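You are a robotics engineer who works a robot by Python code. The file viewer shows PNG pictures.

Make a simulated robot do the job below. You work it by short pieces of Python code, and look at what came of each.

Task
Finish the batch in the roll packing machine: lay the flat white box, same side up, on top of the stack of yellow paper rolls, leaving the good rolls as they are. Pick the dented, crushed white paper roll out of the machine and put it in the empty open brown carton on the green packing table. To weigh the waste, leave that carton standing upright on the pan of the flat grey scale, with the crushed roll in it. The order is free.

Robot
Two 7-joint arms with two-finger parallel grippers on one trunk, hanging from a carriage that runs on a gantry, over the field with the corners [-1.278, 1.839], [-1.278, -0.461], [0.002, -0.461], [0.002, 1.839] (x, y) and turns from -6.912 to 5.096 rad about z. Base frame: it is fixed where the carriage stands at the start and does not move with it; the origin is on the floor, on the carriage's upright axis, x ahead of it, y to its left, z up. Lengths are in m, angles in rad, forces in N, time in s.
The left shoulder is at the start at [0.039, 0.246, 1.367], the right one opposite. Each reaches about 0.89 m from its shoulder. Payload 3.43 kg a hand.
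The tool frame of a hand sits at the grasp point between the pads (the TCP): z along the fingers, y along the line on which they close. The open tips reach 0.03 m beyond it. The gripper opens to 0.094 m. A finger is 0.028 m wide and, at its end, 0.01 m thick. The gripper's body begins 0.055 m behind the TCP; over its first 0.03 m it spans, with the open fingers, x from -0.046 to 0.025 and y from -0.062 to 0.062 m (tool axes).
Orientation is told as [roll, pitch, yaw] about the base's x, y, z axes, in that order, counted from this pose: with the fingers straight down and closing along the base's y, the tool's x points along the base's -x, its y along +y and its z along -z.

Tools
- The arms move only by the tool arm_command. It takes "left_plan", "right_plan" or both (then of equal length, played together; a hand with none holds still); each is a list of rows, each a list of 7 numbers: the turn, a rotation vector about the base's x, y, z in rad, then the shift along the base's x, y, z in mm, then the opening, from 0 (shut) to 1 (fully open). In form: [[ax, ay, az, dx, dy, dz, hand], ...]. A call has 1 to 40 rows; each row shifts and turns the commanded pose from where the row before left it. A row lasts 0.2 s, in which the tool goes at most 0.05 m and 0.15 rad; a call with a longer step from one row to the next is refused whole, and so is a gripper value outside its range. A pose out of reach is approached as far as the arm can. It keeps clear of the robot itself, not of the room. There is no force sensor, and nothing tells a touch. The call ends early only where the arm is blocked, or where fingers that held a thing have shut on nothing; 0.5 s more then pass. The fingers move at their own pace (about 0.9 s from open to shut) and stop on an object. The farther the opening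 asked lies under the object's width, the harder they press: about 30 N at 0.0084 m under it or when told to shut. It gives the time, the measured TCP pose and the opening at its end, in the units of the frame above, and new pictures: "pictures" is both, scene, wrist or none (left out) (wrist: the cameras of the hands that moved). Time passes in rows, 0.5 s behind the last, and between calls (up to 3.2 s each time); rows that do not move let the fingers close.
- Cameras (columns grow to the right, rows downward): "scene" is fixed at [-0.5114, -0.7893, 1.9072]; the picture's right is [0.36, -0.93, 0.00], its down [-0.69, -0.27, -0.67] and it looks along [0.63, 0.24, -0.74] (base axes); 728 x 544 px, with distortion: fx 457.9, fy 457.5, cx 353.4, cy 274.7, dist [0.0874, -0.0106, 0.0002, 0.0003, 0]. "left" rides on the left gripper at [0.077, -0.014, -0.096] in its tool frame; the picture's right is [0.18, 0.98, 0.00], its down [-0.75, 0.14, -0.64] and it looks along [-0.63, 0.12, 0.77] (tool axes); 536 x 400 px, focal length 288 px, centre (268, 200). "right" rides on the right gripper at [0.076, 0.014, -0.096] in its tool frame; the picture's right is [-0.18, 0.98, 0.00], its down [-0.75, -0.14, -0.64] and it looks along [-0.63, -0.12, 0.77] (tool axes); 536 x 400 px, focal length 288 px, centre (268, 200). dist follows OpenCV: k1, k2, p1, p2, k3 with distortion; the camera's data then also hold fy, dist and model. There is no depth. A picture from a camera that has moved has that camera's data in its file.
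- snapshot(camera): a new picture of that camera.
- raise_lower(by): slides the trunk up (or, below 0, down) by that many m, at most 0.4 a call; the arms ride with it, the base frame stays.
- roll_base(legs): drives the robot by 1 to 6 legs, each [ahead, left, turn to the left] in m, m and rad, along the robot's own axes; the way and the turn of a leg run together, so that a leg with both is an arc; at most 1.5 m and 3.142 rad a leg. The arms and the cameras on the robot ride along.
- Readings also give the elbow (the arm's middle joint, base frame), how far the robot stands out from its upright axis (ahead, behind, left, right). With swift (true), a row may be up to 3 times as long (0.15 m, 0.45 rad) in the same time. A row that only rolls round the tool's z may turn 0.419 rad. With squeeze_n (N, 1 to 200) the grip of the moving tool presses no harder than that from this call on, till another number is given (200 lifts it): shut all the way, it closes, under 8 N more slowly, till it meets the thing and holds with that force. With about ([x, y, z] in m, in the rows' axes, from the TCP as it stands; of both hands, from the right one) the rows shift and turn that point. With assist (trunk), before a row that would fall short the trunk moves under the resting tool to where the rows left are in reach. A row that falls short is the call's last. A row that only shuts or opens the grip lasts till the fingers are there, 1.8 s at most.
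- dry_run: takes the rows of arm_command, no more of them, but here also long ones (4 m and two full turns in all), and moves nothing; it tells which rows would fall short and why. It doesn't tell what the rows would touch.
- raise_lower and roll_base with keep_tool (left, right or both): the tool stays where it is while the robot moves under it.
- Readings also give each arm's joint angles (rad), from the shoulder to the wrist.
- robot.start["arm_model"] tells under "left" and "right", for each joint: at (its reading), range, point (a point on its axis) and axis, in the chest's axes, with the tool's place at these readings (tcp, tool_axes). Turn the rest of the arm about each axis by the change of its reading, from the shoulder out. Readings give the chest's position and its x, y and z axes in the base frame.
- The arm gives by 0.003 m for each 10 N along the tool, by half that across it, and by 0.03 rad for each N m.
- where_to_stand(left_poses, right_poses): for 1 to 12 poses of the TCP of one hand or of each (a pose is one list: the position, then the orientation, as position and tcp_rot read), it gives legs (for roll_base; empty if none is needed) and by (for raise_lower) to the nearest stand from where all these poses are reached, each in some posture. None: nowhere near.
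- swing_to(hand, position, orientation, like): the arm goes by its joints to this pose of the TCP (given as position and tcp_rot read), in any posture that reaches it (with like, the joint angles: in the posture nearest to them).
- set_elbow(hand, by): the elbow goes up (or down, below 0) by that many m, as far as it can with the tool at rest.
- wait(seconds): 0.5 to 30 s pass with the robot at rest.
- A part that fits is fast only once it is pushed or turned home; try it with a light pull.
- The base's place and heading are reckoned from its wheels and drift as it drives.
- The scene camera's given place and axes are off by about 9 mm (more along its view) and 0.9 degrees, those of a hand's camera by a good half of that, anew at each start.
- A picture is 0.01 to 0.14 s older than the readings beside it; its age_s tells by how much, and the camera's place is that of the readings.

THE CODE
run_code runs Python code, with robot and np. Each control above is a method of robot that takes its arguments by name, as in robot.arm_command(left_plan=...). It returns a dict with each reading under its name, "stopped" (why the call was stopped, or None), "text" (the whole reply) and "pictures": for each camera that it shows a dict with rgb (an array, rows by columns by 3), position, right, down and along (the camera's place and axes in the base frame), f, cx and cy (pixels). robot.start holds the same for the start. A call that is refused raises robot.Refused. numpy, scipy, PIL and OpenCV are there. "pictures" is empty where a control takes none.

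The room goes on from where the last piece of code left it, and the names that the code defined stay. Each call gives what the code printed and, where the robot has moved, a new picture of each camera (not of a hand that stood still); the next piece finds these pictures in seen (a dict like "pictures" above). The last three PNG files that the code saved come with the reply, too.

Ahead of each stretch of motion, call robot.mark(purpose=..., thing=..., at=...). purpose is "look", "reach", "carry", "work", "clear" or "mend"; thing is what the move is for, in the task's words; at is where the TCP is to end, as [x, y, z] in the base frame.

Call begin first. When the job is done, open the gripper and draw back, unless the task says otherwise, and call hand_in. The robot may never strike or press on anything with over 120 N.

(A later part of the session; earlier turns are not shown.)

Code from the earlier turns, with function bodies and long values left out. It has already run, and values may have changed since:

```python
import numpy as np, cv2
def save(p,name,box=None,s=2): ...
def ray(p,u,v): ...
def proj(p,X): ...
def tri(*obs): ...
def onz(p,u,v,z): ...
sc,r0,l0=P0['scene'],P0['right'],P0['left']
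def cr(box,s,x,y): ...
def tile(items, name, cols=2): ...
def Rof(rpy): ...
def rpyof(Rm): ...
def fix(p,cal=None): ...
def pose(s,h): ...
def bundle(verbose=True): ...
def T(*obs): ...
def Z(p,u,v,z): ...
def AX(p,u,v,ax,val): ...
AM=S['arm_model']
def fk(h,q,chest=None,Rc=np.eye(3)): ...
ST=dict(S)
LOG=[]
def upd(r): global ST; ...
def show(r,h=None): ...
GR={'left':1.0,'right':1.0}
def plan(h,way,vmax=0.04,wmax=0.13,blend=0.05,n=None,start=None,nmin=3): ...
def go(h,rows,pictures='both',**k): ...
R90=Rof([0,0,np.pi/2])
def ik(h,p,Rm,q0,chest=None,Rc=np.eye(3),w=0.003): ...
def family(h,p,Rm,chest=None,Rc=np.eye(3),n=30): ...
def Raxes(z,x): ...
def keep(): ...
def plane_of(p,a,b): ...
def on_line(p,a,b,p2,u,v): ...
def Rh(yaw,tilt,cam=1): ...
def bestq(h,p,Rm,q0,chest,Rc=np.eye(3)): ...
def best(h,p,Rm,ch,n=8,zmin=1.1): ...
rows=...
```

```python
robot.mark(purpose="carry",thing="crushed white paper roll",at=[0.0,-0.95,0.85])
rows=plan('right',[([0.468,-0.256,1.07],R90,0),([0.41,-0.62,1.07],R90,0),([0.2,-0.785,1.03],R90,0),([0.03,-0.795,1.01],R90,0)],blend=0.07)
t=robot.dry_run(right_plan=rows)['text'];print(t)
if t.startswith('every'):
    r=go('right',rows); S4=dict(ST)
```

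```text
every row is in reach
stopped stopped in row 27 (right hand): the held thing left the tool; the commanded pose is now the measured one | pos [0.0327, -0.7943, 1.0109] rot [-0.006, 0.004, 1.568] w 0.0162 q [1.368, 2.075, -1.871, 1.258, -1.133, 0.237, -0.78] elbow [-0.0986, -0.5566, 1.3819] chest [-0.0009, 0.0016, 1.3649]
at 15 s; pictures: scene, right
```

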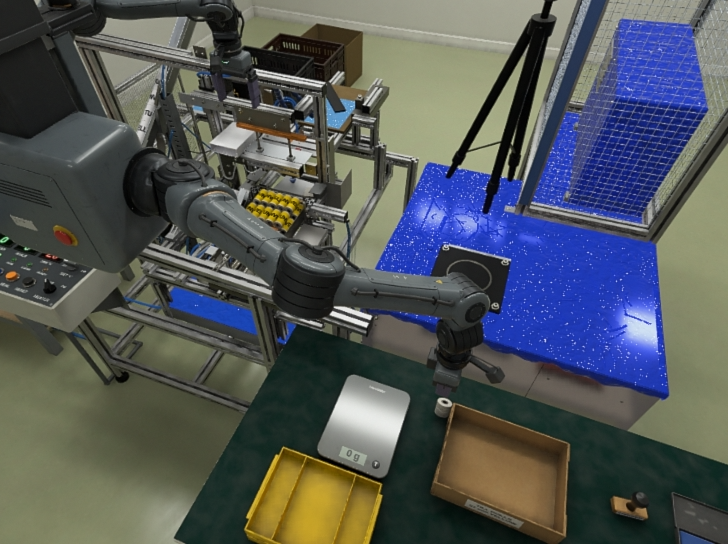

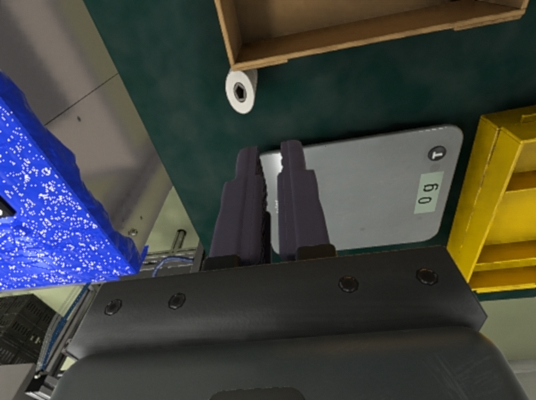

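```python
K4=keep(); pa=LOG[-1]['pictures']
ra=upd(robot.snapshot(camera='right')); print(ra['text'])
sa=upd(robot.snapshot(camera='scene'))
r4=ra['pictures']['right']; sc4=sa['pictures']['scene']; S4=dict(ST)
tile([(pa['right'],(160,0,400,200),3),(r4,(160,0,400,200),3),(pa['scene'],(400,350,520,450),6),(sc4,(400,350,520,450),6)],'a.png')
save(r4,'b.png',None,2.5)
tile([(sc4,(190,90,330,200),9)],'c.png')
```

```text
taken
at 15 s; pictures: a.png, b.png, c.png
```

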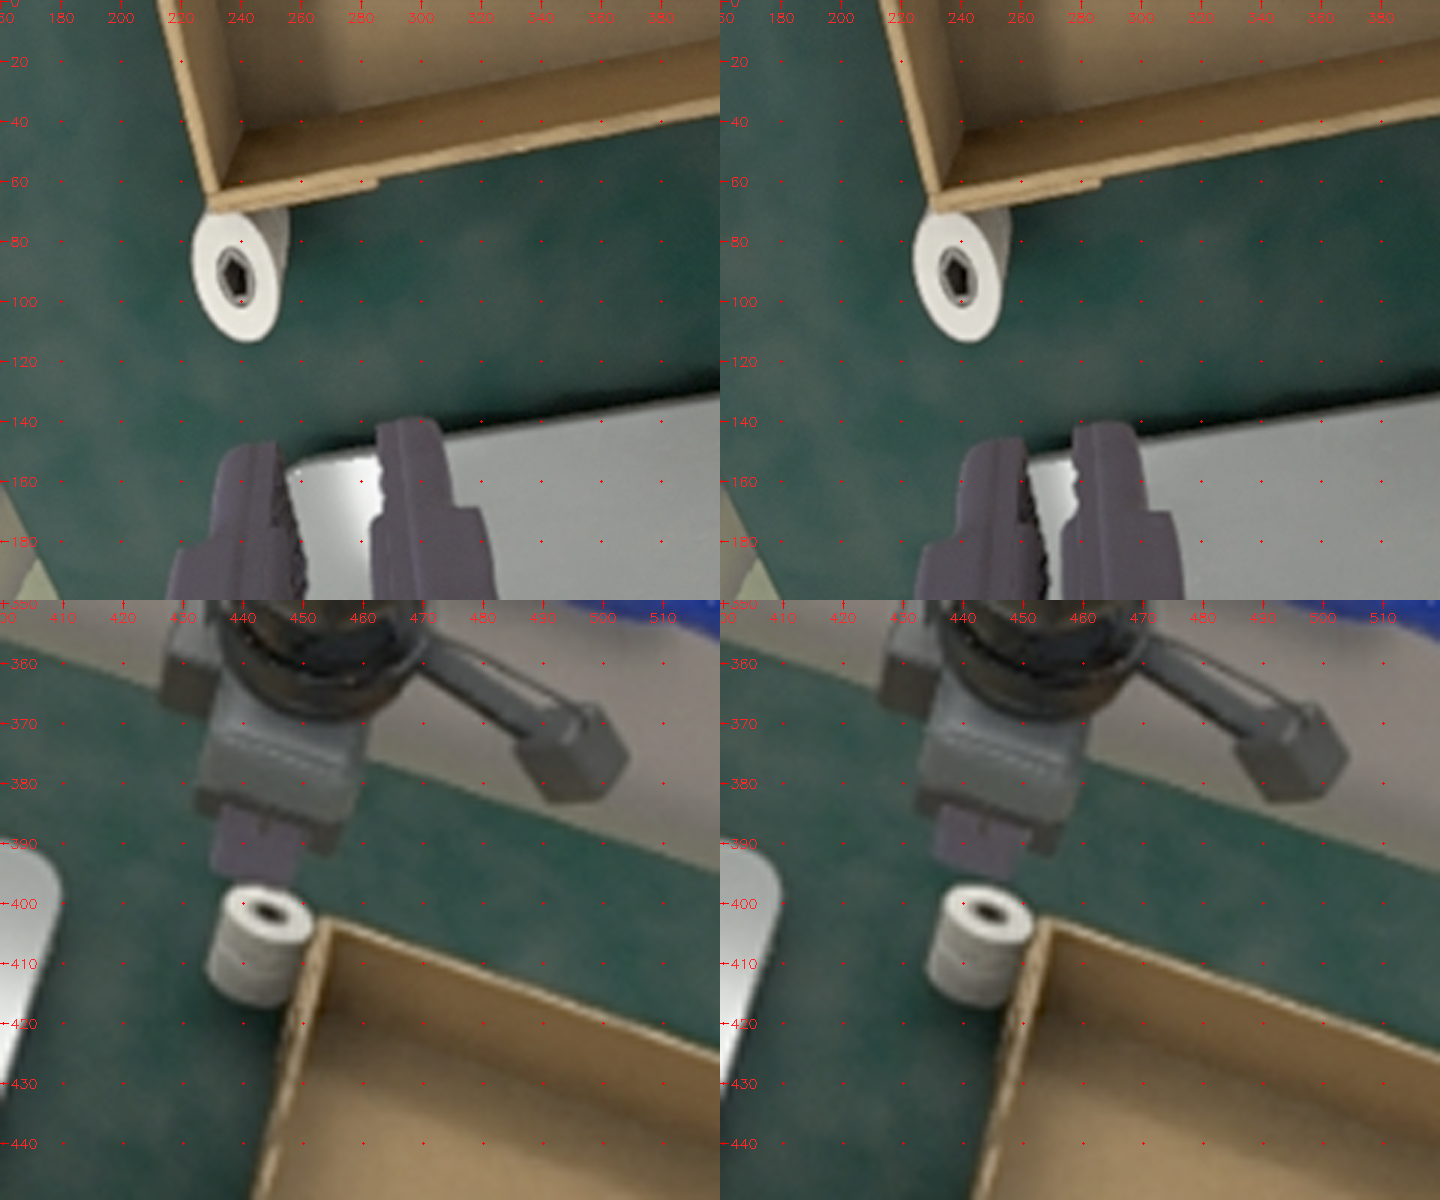

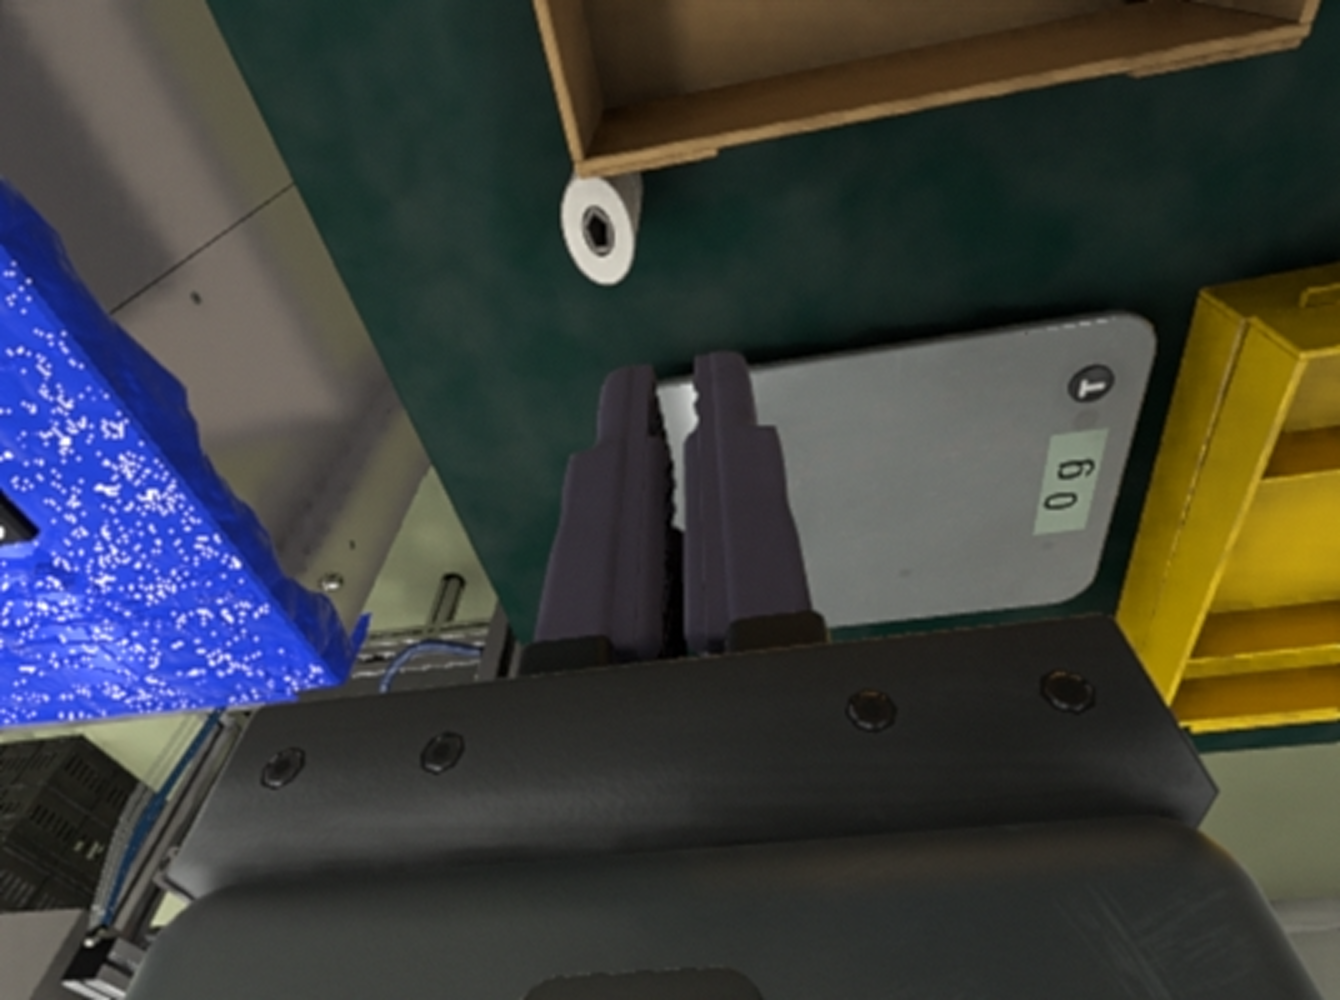

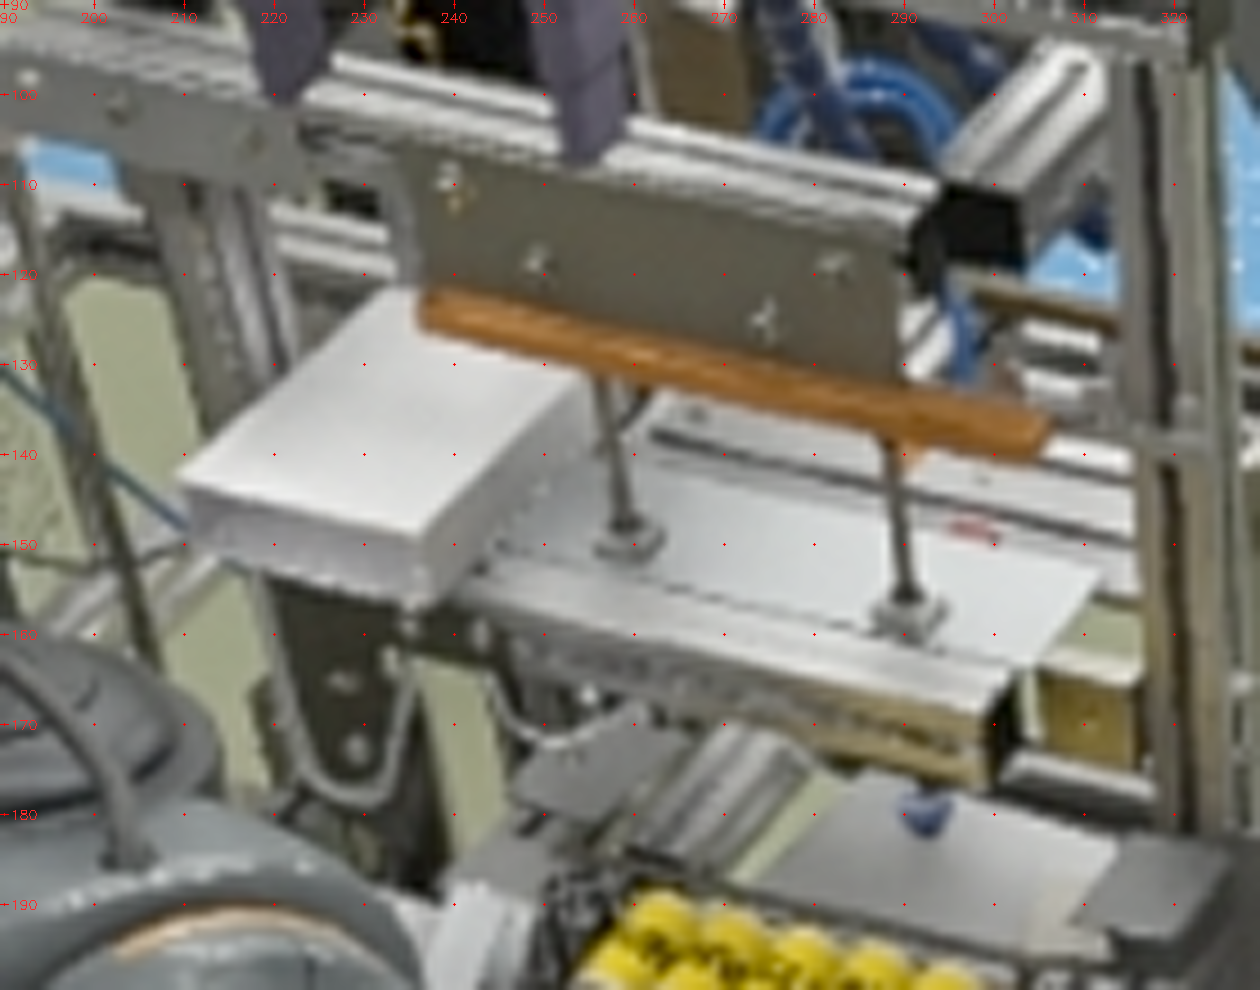

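```python
print('roll top',T((r4,238.3,91.7),(sc4,444.3,401.6)))
print('carton corner far',T((r4,231,68),(sc4,453,403)))
print('carton corner near',T((r4,521,14),(sc4,433.5,482)))
print('T',T((r4,436,153.3),(sc4,375.3,463.8)))
print('disp',T((r4,443,171.3),(sc4,363.3,465.3)),T((r4,413,213.5),(sc4,342,445.2)))
print('tray',T((r4,520,142),(sc4,382,483)))
print('inner bottom',T((r4,241,43.5),(sc4,451,417)))
tile([(r4,(400,0,536,230),6)],'a.png')
tile([(r4,(200,130,350,280),7)],'b.png')
tile([(LOG[2]['pictures']['right'],(200,110,350,270),7)],'c.png')
print(LOG[2]['text']);print(LOG[3]['text'])
```

```text
roll top (array([ 0.0591, -0.807 ,  0.8876]), [0.0003, 0.0003])
carton corner far (array([ 0.0588, -0.8266,  0.8955]), [0.0003, 0.0003])
carton corner near (array([-0.1291, -0.8257,  0.8969]), [0.0, 0.0])
T (array([-0.1211, -0.6973,  0.8489]), [0.0003, 0.0003])
disp (array([-0.1332, -0.6728,  0.8484]), [0.001, 0.001]) (array([-0.1094, -0.6125,  0.8479]), [0.0001, 0.0001])
tray (array([-0.167 , -0.7257,  0.8899]), [0.0011, 0.0011])
inner bottom (array([ 0.0553, -0.8311,  0.8357]), [0.0009, 0.0009])
clock: 9.0
left_position: [0.5344, -0.0508, 1.2984]
left_tcp_rot: [0.001, 0.0, 0.0]
left_grip_width: 0.094
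left_joint angles: [2.178, -0.19, -2.019, 0.995, -1.461, 0.799, 2.662]
left_elbow: [0.3141, 0.1528, 1.5436]
right_position: [0.4679, -0.2528, 0.9196]
right_tcp_rot: [0.001, -0.002, 1.571]
right_grip_width: 0.0209
right_joint angles: [1.557, 0.674, -2.147, 1.655, -0.99, -0.054, 0.967]
right_elbow: [0.3209, -0.4371, 1.3464]
right joints allow a turn about the tool's z of: [2.094, -4.014]
trunk travel left (down, up): [-0.52, 0.261]
robot x, y, heading: [-0.0017, 0.0004, -0.005]
stands out: [0.589, 0.094, 0.313, 0.521]
chest position: [0.0001, 0.0003, 1.3661]
chest axes: [[1.0, 0.0, 0.0], [0.0, 1.0, 0.0], [0.0, 0.0, 1.0]]
clock: 14.7
left_position: [0.5342, -0.0507, 1.2983]
left_tcp_rot: [-0.001, 0.0, 0.0]
left_grip_width: 0.094
left_joint angles: [2.176, -0.192, -2.016, 0.991, -1.466, 0.798, 2.658]
left_elbow: [0.3165, 0.1548, 1.5391]
right_position: [0.0327, -0.7943, 1.0109]
right_tcp_rot: [-0.006, 0.004, 1.568]
right_grip_width: 0.0162
right_joint angles: [1.368, 2.075, -1.871, 1.258, -1.133, 0.237, -0.78]
right_elbow: [-0.0986, -0.5566, 1.3819]
right joints allow a turn about the tool's z of: [3.84, -3.665]
trunk travel left (down, up): [-0.519, 0.262]
robot x, y, heading: [-0.0017, 0.0004, -0.005]
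stands out: [0.589, 0.181, 0.313, 0.897]
chest position: [-0.0009, 0.0016, 1.3649]
chest axes: [[1.0, 0.0, -0.0002], [0.0, 1.0, 0.0001], [0.0002, -0.0001, 1.0]]
stopped in row 27 (right hand): the held thing left the tool; the commanded pose is now the measured one
at 15 s; pictures: a.png, b.png, c.png
```

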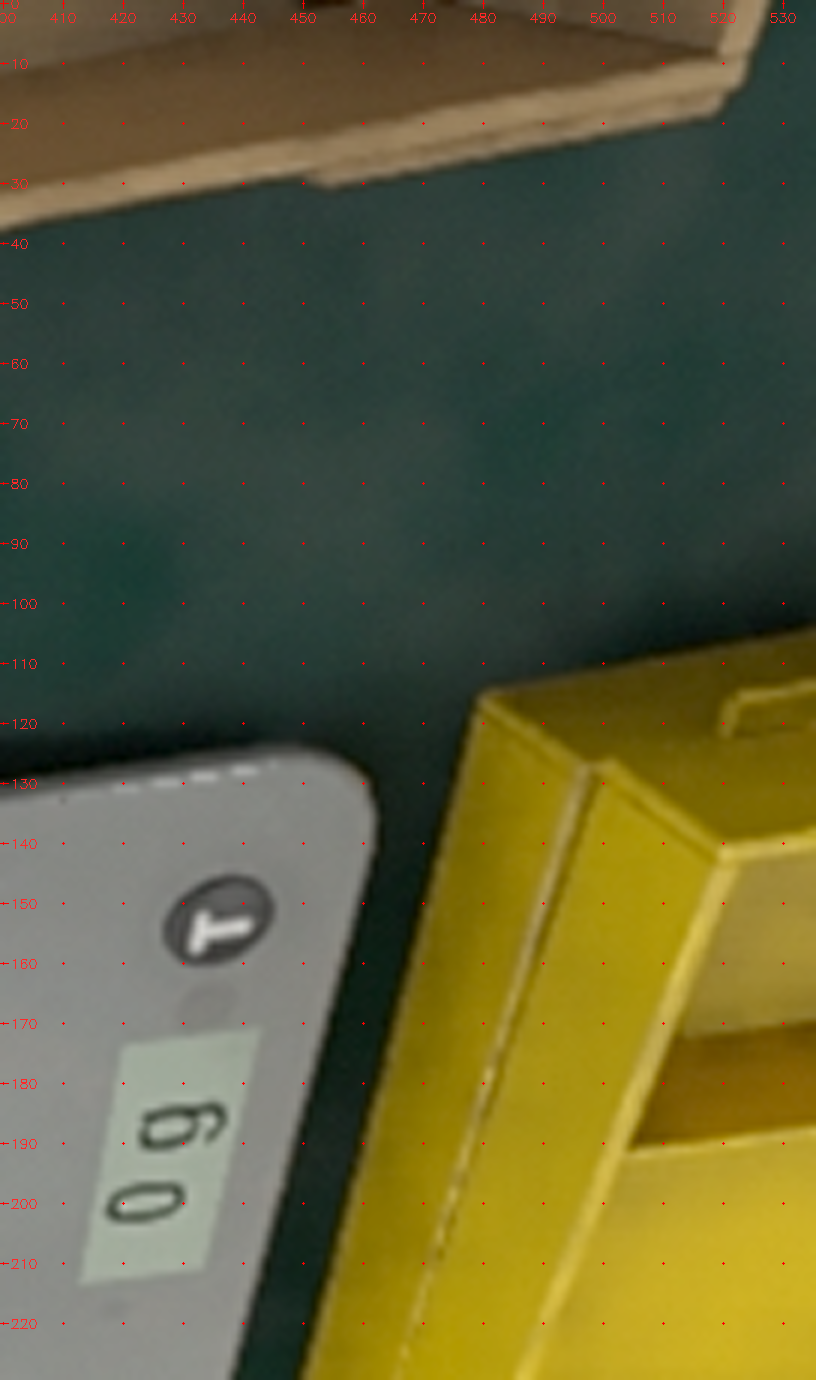

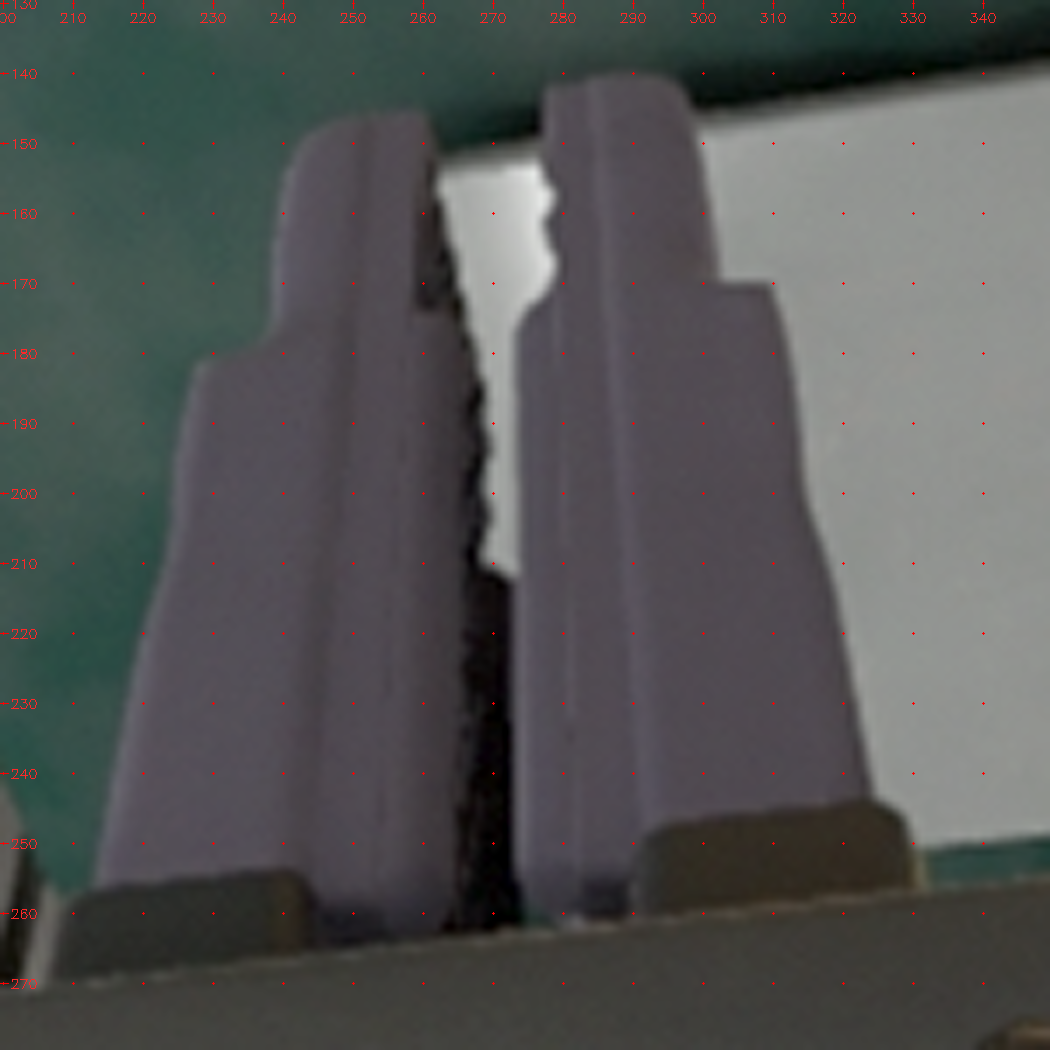

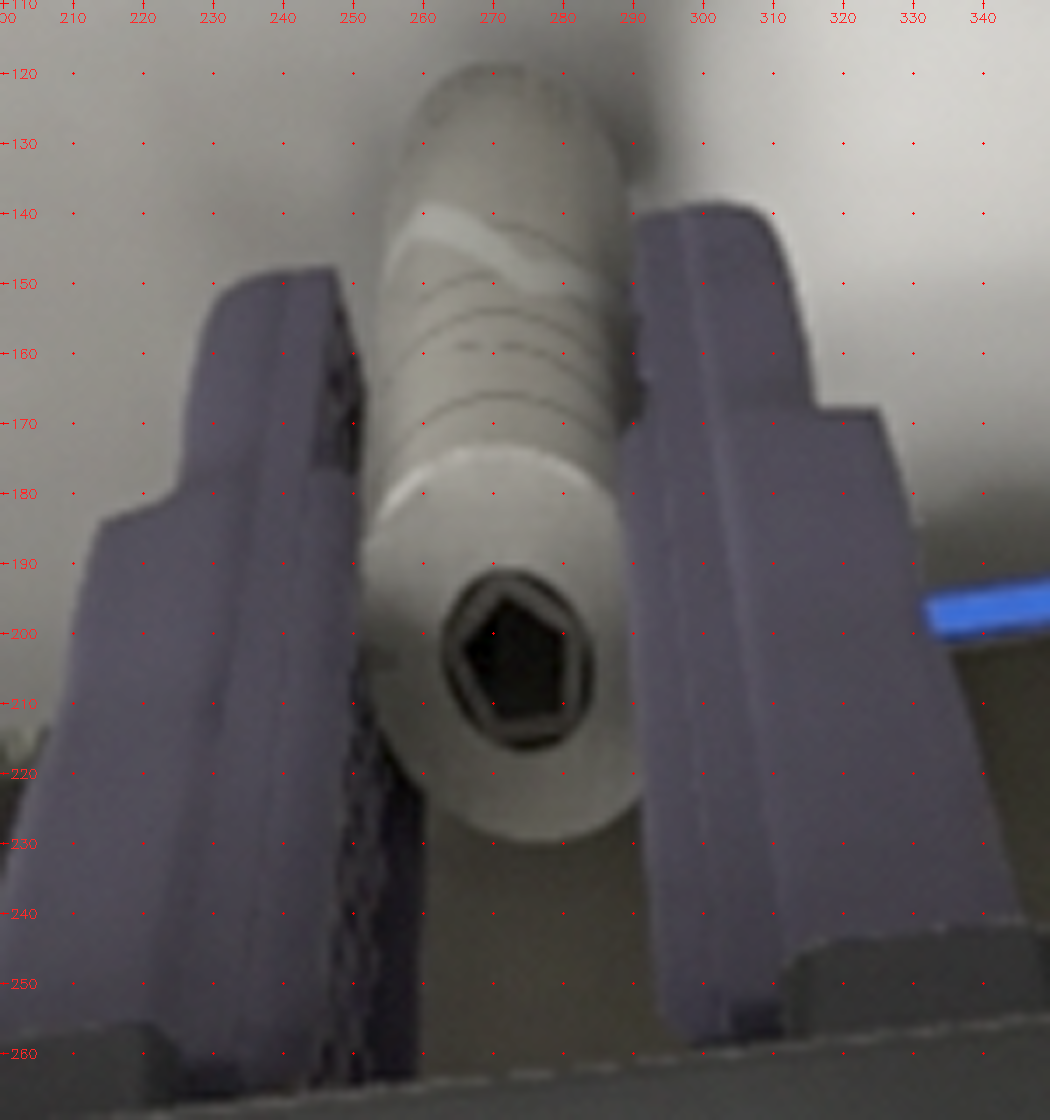

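```python
im=r4['rgb'][66:118,218:262].astype(float).min(2)
big=cv2.resize(im,None,fx=8,fy=8,interpolation=cv2.INTER_CUBIC)
cs,_=cv2.findContours((big>160).astype(np.uint8),cv2.RETR_EXTERNAL,cv2.CHAIN_APPROX_NONE)
c=max(cs,key=cv2.contourArea)[:,0,:]
pts=np.array([Z(r4,*cr((218,66),8,*q),0.8876) for q in c])
print(cv2.fitEllipse((pts[:,:2]*1000).astype(np.float32)))
print('wall outer',Z(r4,231,70.5,0.896),Z(r4,286,62.5,0.896),'mid',Z(r4,360,44.5,0.896),Z(r4,360,39,0.896))
print('carton',[Z(sc4,u,v,0.896) for u,v in [(452,402),(569.5,442.5),(565.5,536),(433,482.5)]])
print('scale',[Z(sc4,u,v,0.848) for u,v in [(380,381.5),(399,440),(331,412),(350,467)]])
d=np.abs(sc4['rgb'].astype(int)-sc['rgb'].astype(int)).mean(2); print('carton change',d[440:540,425:575].max(),d[440:540,425:575].mean())
GR['right']=0.1
for y in (-0.87,-0.885,-0.90):
    rows=plan('right',[([0.059,-0.805,0.96],R90,0.55),([0.059,-0.805,0.872],R90,0.55),([0.059,-0.805,0.96],R90,0.55),([0.0,y,0.96],R90,0.55),([0.0,y,0.877],R90,0.55)],blend=0.01)
    print(y,len(rows),robot.dry_run(right_plan=rows)['text'])
```

```text
((58.81575012207031, -806.4548950195312), (20.318737030029297, 32.614566802978516), 0.5824908018112183)
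wall outer [ 0.059  -0.8254  0.896 ] [ 0.0197 -0.8236  0.896 ] mid [-0.0308 -0.826   0.896 ] [-0.0307 -0.8293  0.896 ]
carton [array([ 0.0603, -0.8237,  0.896 ]), array([ 0.0619, -1.0795,  0.896 ]), array([-0.1286, -1.0797,  0.896 ]), array([-0.1301, -0.8249,  0.896 ])]
scale [array([ 0.0758, -0.6426,  0.848 ]), array([-0.0507, -0.7314,  0.848 ]), array([-0.0447, -0.5577,  0.848 ]), array([-0.1477, -0.6472,  0.848 ])]
carton change 47.333333333333336 2.899688888888889
-0.87 13 every row is in reach
-0.885 13 right hand would fall short: row 13 (row 13: the arm is stretched; short by 0.005 m and 0.0 rad; the last pose is in reach with the trunk moved by -0.05 m; with assist the robot looks for a place from which the rows are in reach)
-0.9 13 right hand would fall short: row 12, 13 (row 12: the arm is stretched; short by 0.026 m and 0.0 rad; the last pose is in reach with the trunk moved by -0.05 m; with assist the robot looks for a place from which the rows are in reach)
at 15 s; pictures: scene, right
```

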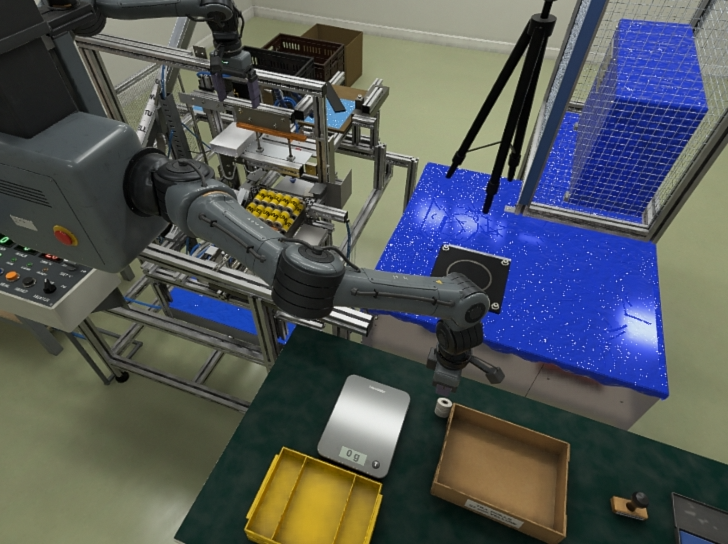

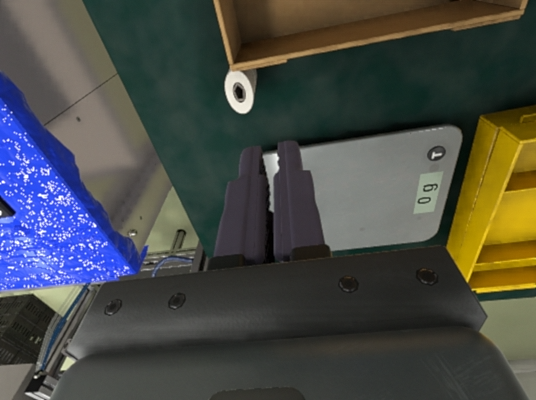

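```python
robot.mark(purpose="mend",thing="crushed white paper roll",at=[0.059,-0.8045,0.872])
GR['right']=0.55
rows=plan('right',[([0.059,-0.803,0.96],R90,0.55),([0.059,-0.8045,0.872],R90,0.55)],vmax=0.025,blend=0.02)
r=go('right',rows); r5=r['pictures']['right']
tile([(r5,(150,60,400,290),5)],'a.png')
```

```text
stopped None | pos [0.0592, -0.8032, 0.8719] rot [-0.002, 0.003, 1.57] w 0.0514 q [1.311, 1.667, -2.578, 1.044, -0.349, 0.522, -0.267] elbow [0.017, -0.5854, 1.3426] chest [-0.0008, 0.0014, 1.3649]
at 17 s; pictures: scene, right, a.png
```

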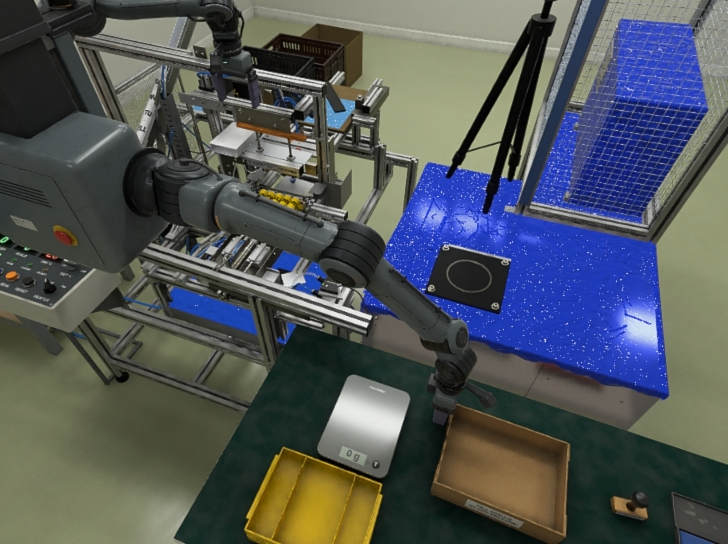

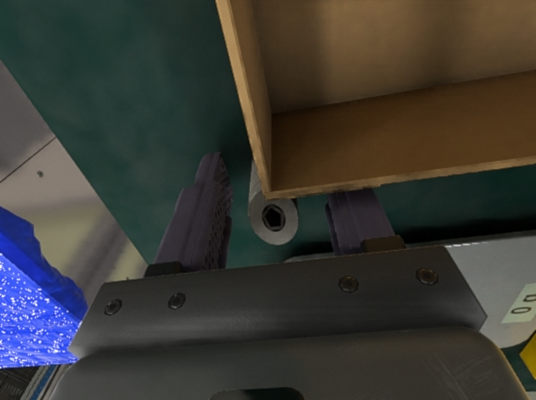

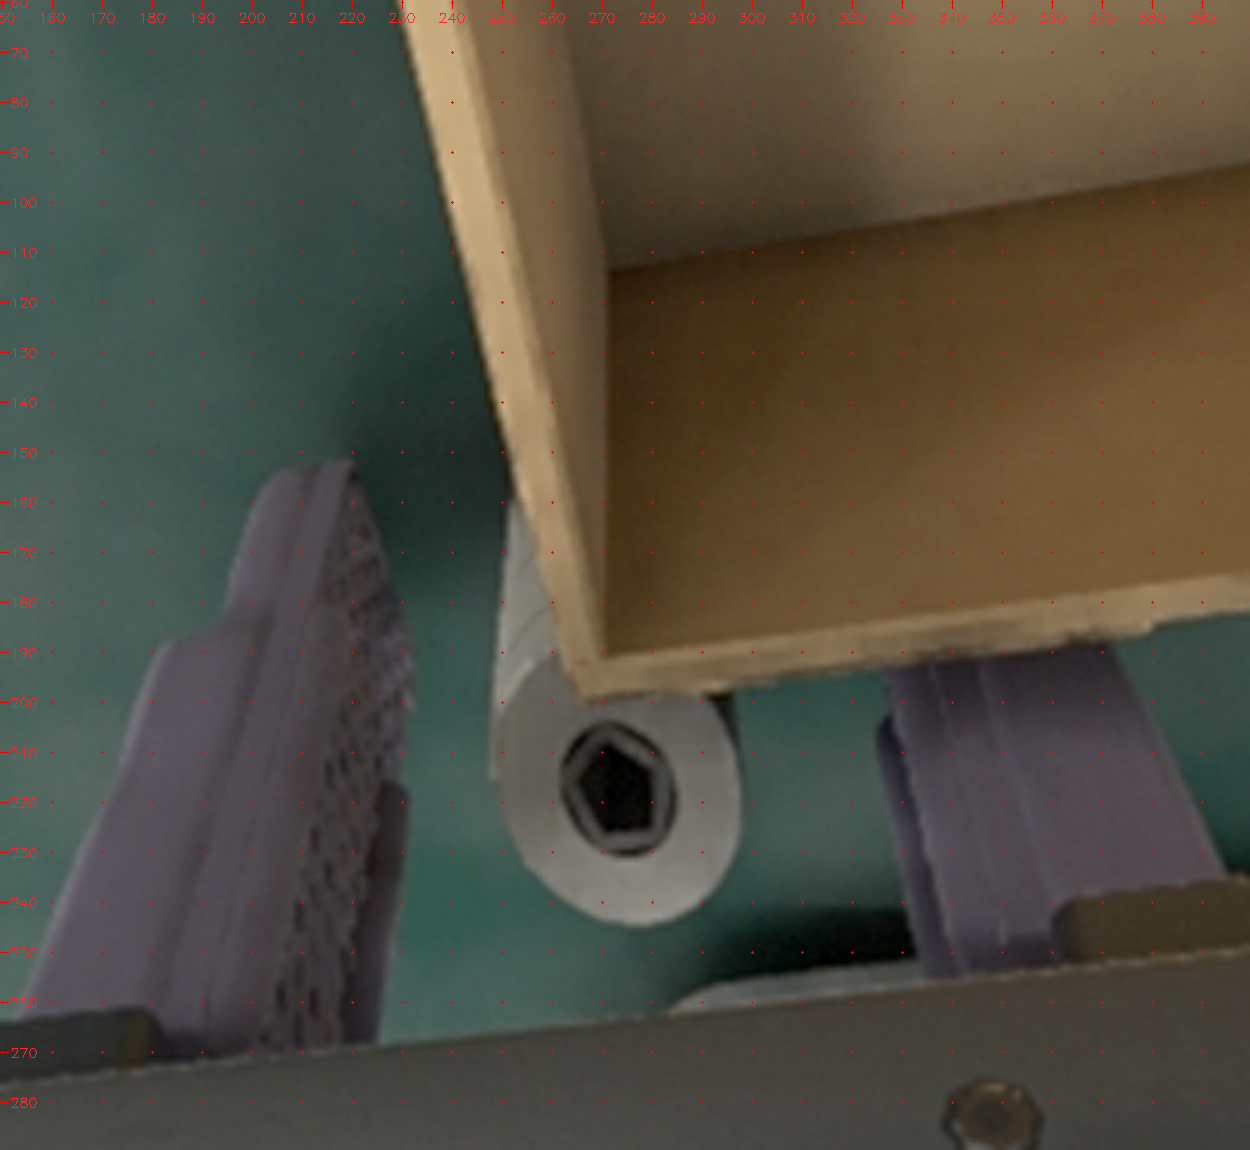

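```python
print(T((r5,273.3,217.3),(r4,238.3,91.7),(sc4,444.3,401.6)), T((r5,271.5,113.5),(r4,241,43.5),(sc4,451,417)))
r=go('right',[[0,0,0,0,0,0,0]],squeeze_n=200); r6=r['pictures']['right']; S6=dict(ST)
rows=plan('right',[([0.055,-0.800,0.965],R90,0)],vmax=0.025)
print(robot.dry_run(right_plan=rows)['text'])
if 0.015<r['right_grip_width']<0.026:
    r=go('right',rows); r7=r['pictures']['right']
    tile([(r6,(200,110,350,270),5),(r7,(200,110,350,270),5)],'a.png')
```

```text
(array([ 0.06  , -0.8068,  0.8836]), [0.0014, 0.0009, 0.0013]) (array([ 0.0559, -0.8314,  0.8328]), [0.0012, 0.0016, 0.0006])
stopped None | pos [0.0595, -0.8028, 0.8717] rot [-0.002, 0.003, 1.57] w 0.0209 q [1.311, 1.667, -2.58, 1.044, -0.349, 0.522, -0.267] elbow [0.017, -0.5854, 1.3426] chest [-0.0007, 0.0015, 1.3649]
every row is in reach
stopped None | pos [0.0547, -0.8014, 0.9665] rot [-0.001, 0.0, 1.57] w 0.0209 q [1.014, 1.909, -1.927, 1.229, -0.756, 0.436, -0.525] elbow [-0.0415, -0.58, 1.4019] chest [-0.0007, 0.0015, 1.3645]
at 20 s; pictures: scene, right, a.png
```

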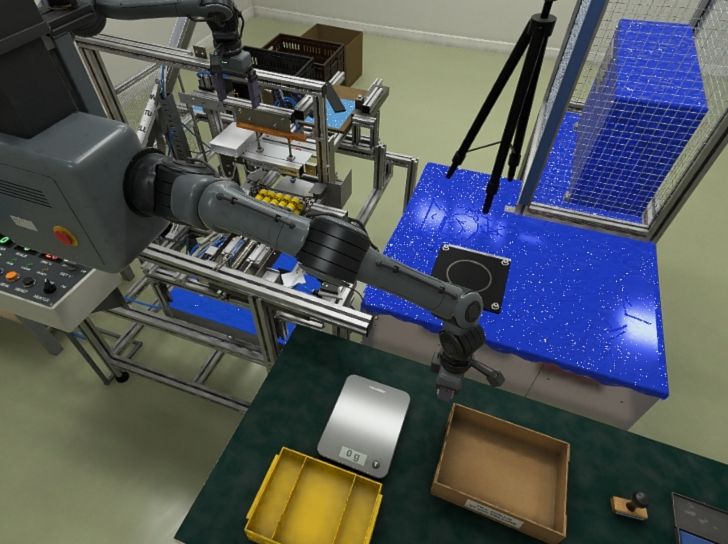

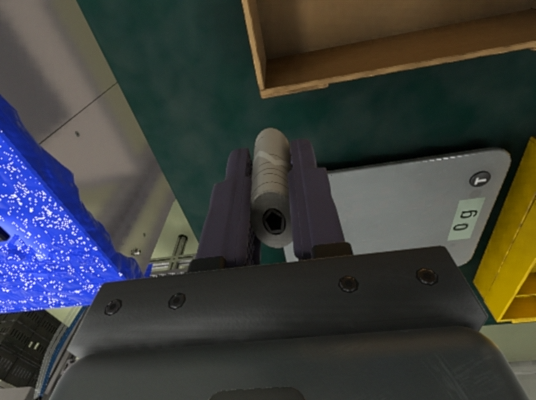

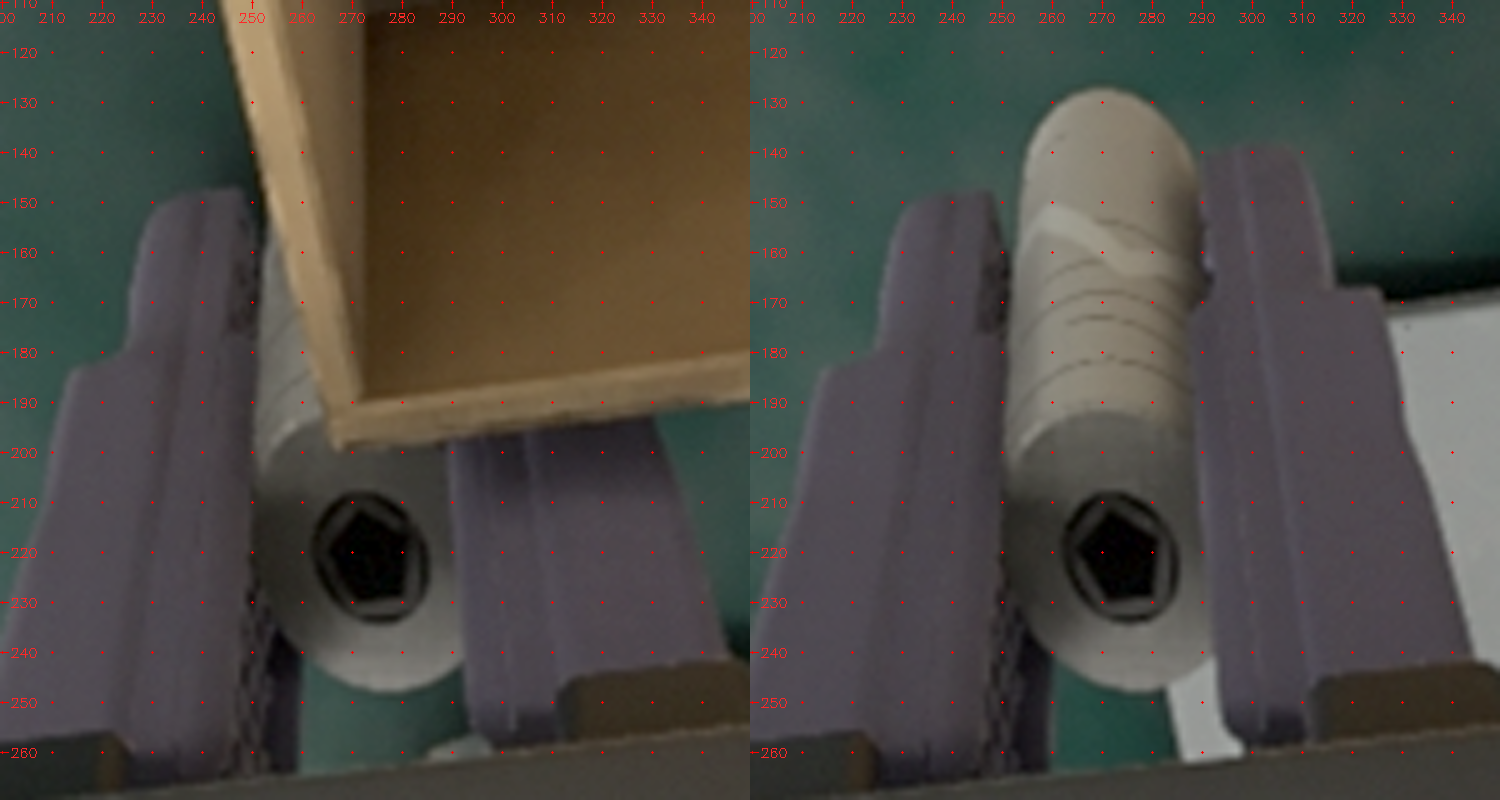

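```python
robot.mark(purpose="carry",thing="crushed white paper roll",at=[-0.034,-0.945,0.876])
r=upd(robot.roll_base(legs=[[0,-0.12,0]]));print(r['text']); S8=dict(ST)
rows=plan('right',[([-0.034,-0.945,0.935],R90,0),([-0.034,-0.945,0.876],R90,0)],vmax=0.03,blend=0.03)
print(robot.dry_run(right_plan=rows)['text'])
```

```text
clock: 21.2
left_position: [0.5339, -0.1677, 1.2969]
left_tcp_rot: [0.001, 0.0, 0.0]
left_grip_width: 0.094
left_joint angles: [2.178, -0.192, -2.016, 0.991, -1.466, 0.798, 2.656]
left_elbow: [0.3163, 0.0353, 1.538]
right_position: [0.0543, -0.9205, 0.9668]
right_tcp_rot: [-0.001, 0.0, 1.57]
right_grip_width: 0.0209
right_joint angles: [1.014, 1.908, -1.929, 1.227, -0.754, 0.438, -0.525]
right_elbow: [-0.0408, -0.691, 1.3995]
trunk travel left (down, up): [-0.518, 0.263]
robot x, y, heading: [-0.0032, -0.1204, 0.001]
stands out: [0.589, 0.119, 0.313, 0.905]
chest position: [-0.0013, -0.1191, 1.3651]
chest axes: [[1.0, -0.0001, 0.0], [0.0001, 1.0, -0.0001], [0.0, 0.0001, 1.0]]
every row is in reach
at 21 s; pictures: scene, right, left
```

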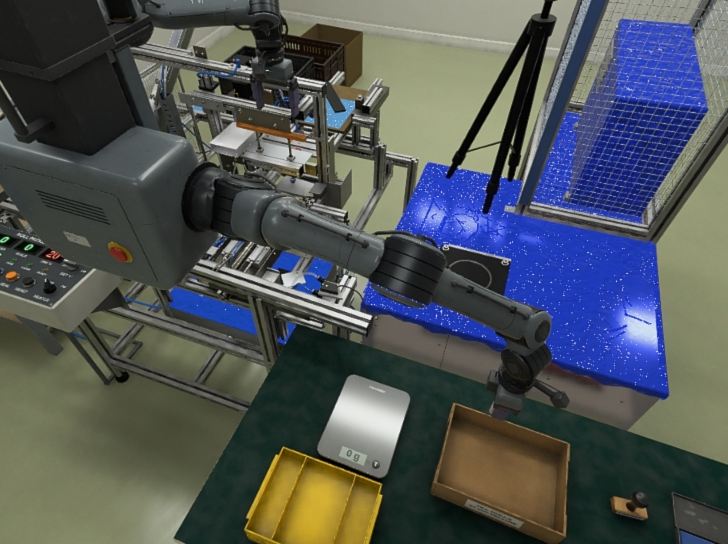

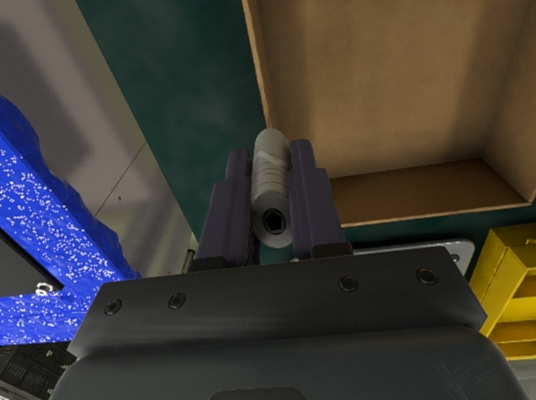

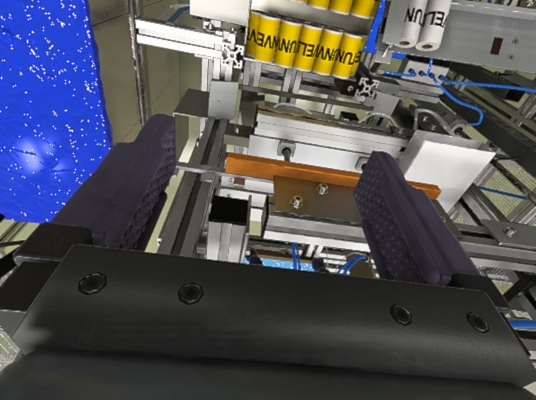

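```python
K8=keep(); l8=K8['left']; r8=K8['right']; sc8=K8['scene']
r=go('right',plan('right',[([-0.034,-0.945,0.945],R90,0),([-0.034,-0.945,0.875],R90,0)],vmax=0.028,blend=0.03)); r9=r['pictures']['right']
tile([(r7,(200,100,350,270),5),(r9,(200,100,350,270),5)],'a.png')
```

```text
stopped None | pos [-0.032, -0.9443, 0.8764] rot [-0.001, 0.0, 1.57] w 0.0209 q [0.349, 1.459, -2.492, 0.784, 0.681, 0.548, 0.503] elbow [0.0373, -0.7021, 1.3015] chest [-0.0009, -0.1198, 1.3654]
at 24 s; pictures: scene, right, a.png
```

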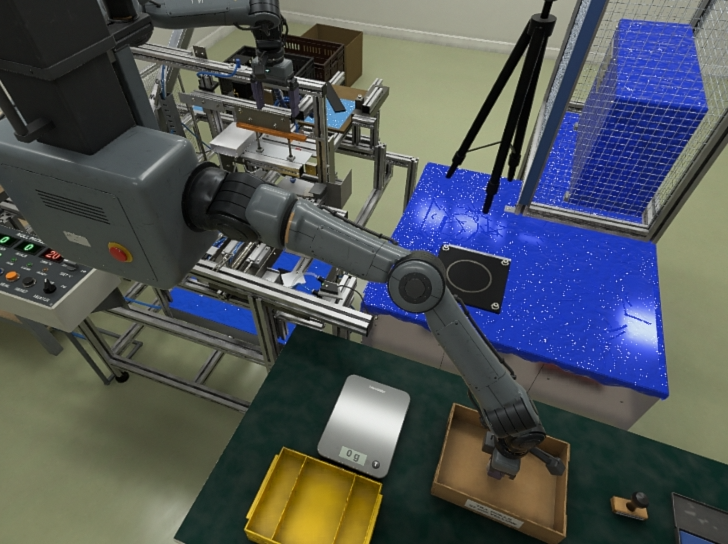

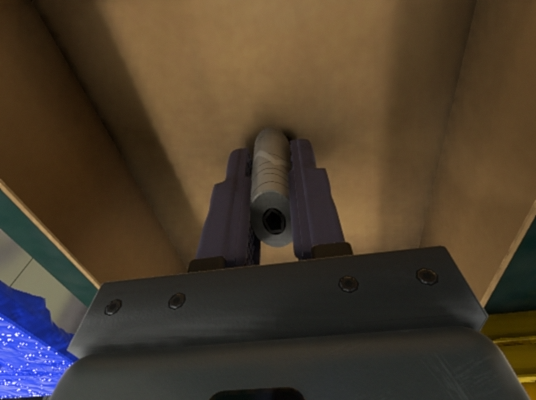

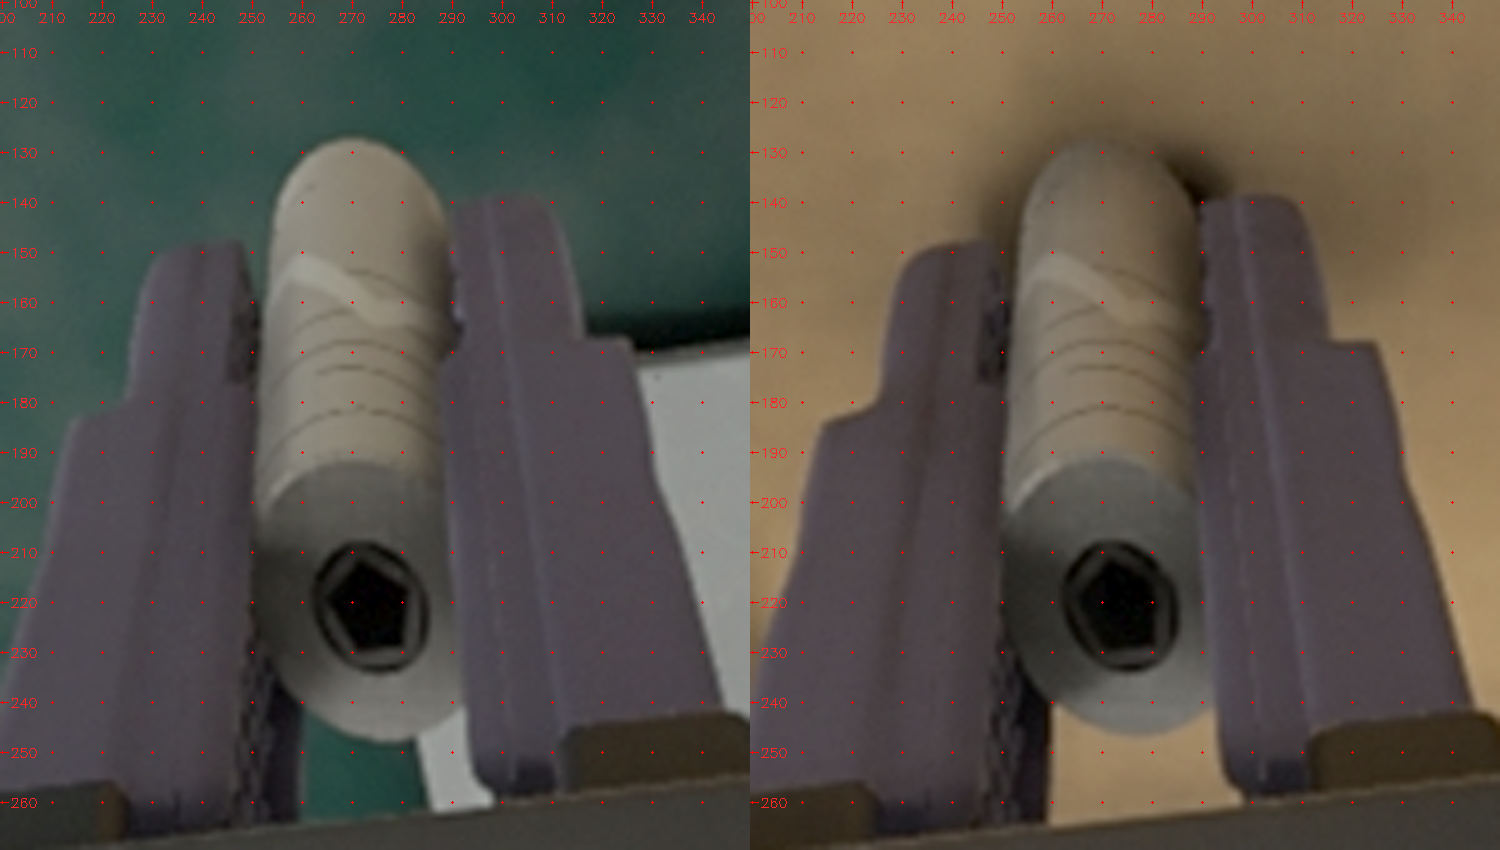

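```python
print([Z(r8,u,v,0.894) for u,v in [(245,0),(270,125),(533,203)]],[Z(r9,u,v,0.894) for u,v in [(0,184),(98,284),(535,212),(484,302)]])
r=go('right',[[0,0,0,0,0,-1.5,0],[0,0,0,0,0,0,0.5]],pictures='none')
robot.mark(purpose="reach",thing="open brown carton",at=[0.059,-0.951,0.879])
rows=plan('right',[([-0.032,-0.945,0.952],R90,0.5),([0.059,-0.951,0.952],R90,0.4),([0.059,-0.951,0.879],R90,0.4)],vmax=0.028,blend=0.025)
t=robot.dry_run(right_plan=rows)['text'];print(t)
if t.startswith('every'):
    r=go('right',rows); r10=r['pictures']['right']
```

```text
[array([ 0.0562, -0.994 ,  0.894 ]), array([ 0.0558, -0.9263,  0.894 ]), array([-0.1357, -0.8246,  0.894 ])] [array([ 0.0616, -0.9885,  0.894 ]), array([ 0.0613, -0.9249,  0.894 ]), array([-0.1328, -0.9398,  0.894 ]), array([-0.1322, -0.8746,  0.894 ])]
stopped None | pos [-0.0341, -0.945, 0.8736] rot [0.001, 0.0, 1.57] w 0.0468 q [0.318, 1.449, -2.473, 0.768, 0.693, 0.545, 0.518] elbow [0.0338, -0.6987, 1.3028] chest [-0.0008, -0.1198, 1.3653]
every row is in reach
stopped None | pos [0.0602, -0.951, 0.8794] rot [-0.001, -0.002, 1.572] w 0.0377 q [0.284, 1.567, -1.756, 0.902, -0.127, 0.665, -0.08] elbow [0.0442, -0.7043, 1.3321] chest [-0.0014, -0.1208, 1.3658]
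at 27 s; pictures: scene, right
```

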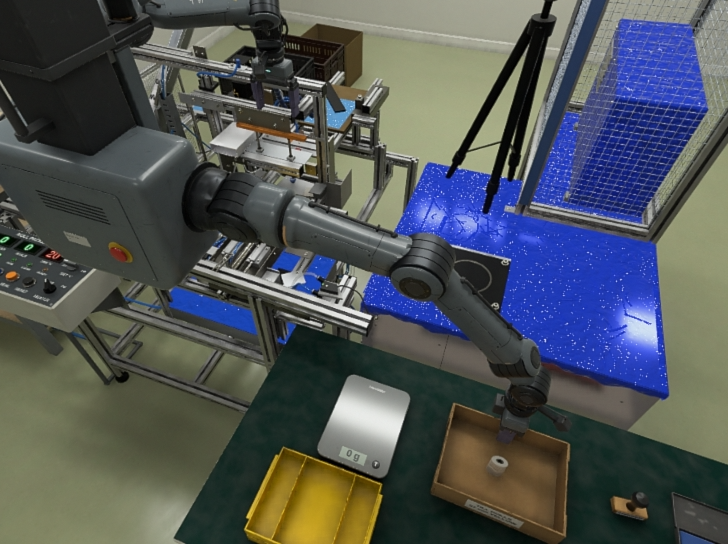

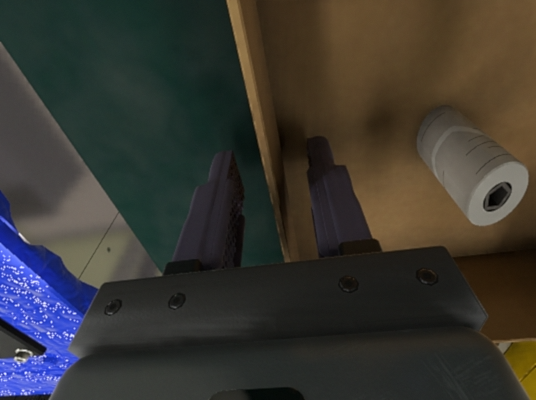

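```python
r=go('right',[[0,0,0,0,0,0,0]]); r11=r['pictures']['right']; S11=dict(ST)
pg=np.array(ST['right_position'])
tgt=pg+[0.028,0.3075,0.018]
robot.mark(purpose="carry",thing="open brown carton",at=[float(v) for v in tgt])
full=plan('right',[(pg+[0,0,0.05],R90,0),(tgt+[0,0,0.032],R90,0),(tgt,R90,0)],vmax=0.025,blend=0.02)
t=robot.dry_run(right_plan=full)['text'];print(t)
if t.startswith('every'):
    r=go('right',plan('right',[(pg+[0.002,0.005,0.03],R90,0),(pg+[0.008,0.04,0.05],R90,0)],vmax=0.018,blend=0.02)); r12=r['pictures']['right']
    tile([(r11,(0,0,536,400),1),(r12,(0,0,536,400),1)],'a.png')
```

```text
stopped None | pos [0.0601, -0.9512, 0.8795] rot [-0.001, -0.002, 1.57] w 0.0065 q [0.284, 1.567, -1.756, 0.902, -0.127, 0.665, -0.079] elbow [0.0442, -0.7043, 1.3321] chest [-0.0014, -0.1208, 1.3658]
every row is in reach
stopped None | pos [0.0673, -0.9108, 0.9285] rot [-0.005, -0.003, 1.571] w 0.0065 q [0.314, 1.801, -1.649, 1.269, -0.269, 0.515, -0.155] elbow [0.0226, -0.7036, 1.4111] chest [-0.0014, -0.1207, 1.3658]
at 30 s; pictures: scene, right, a.png
```

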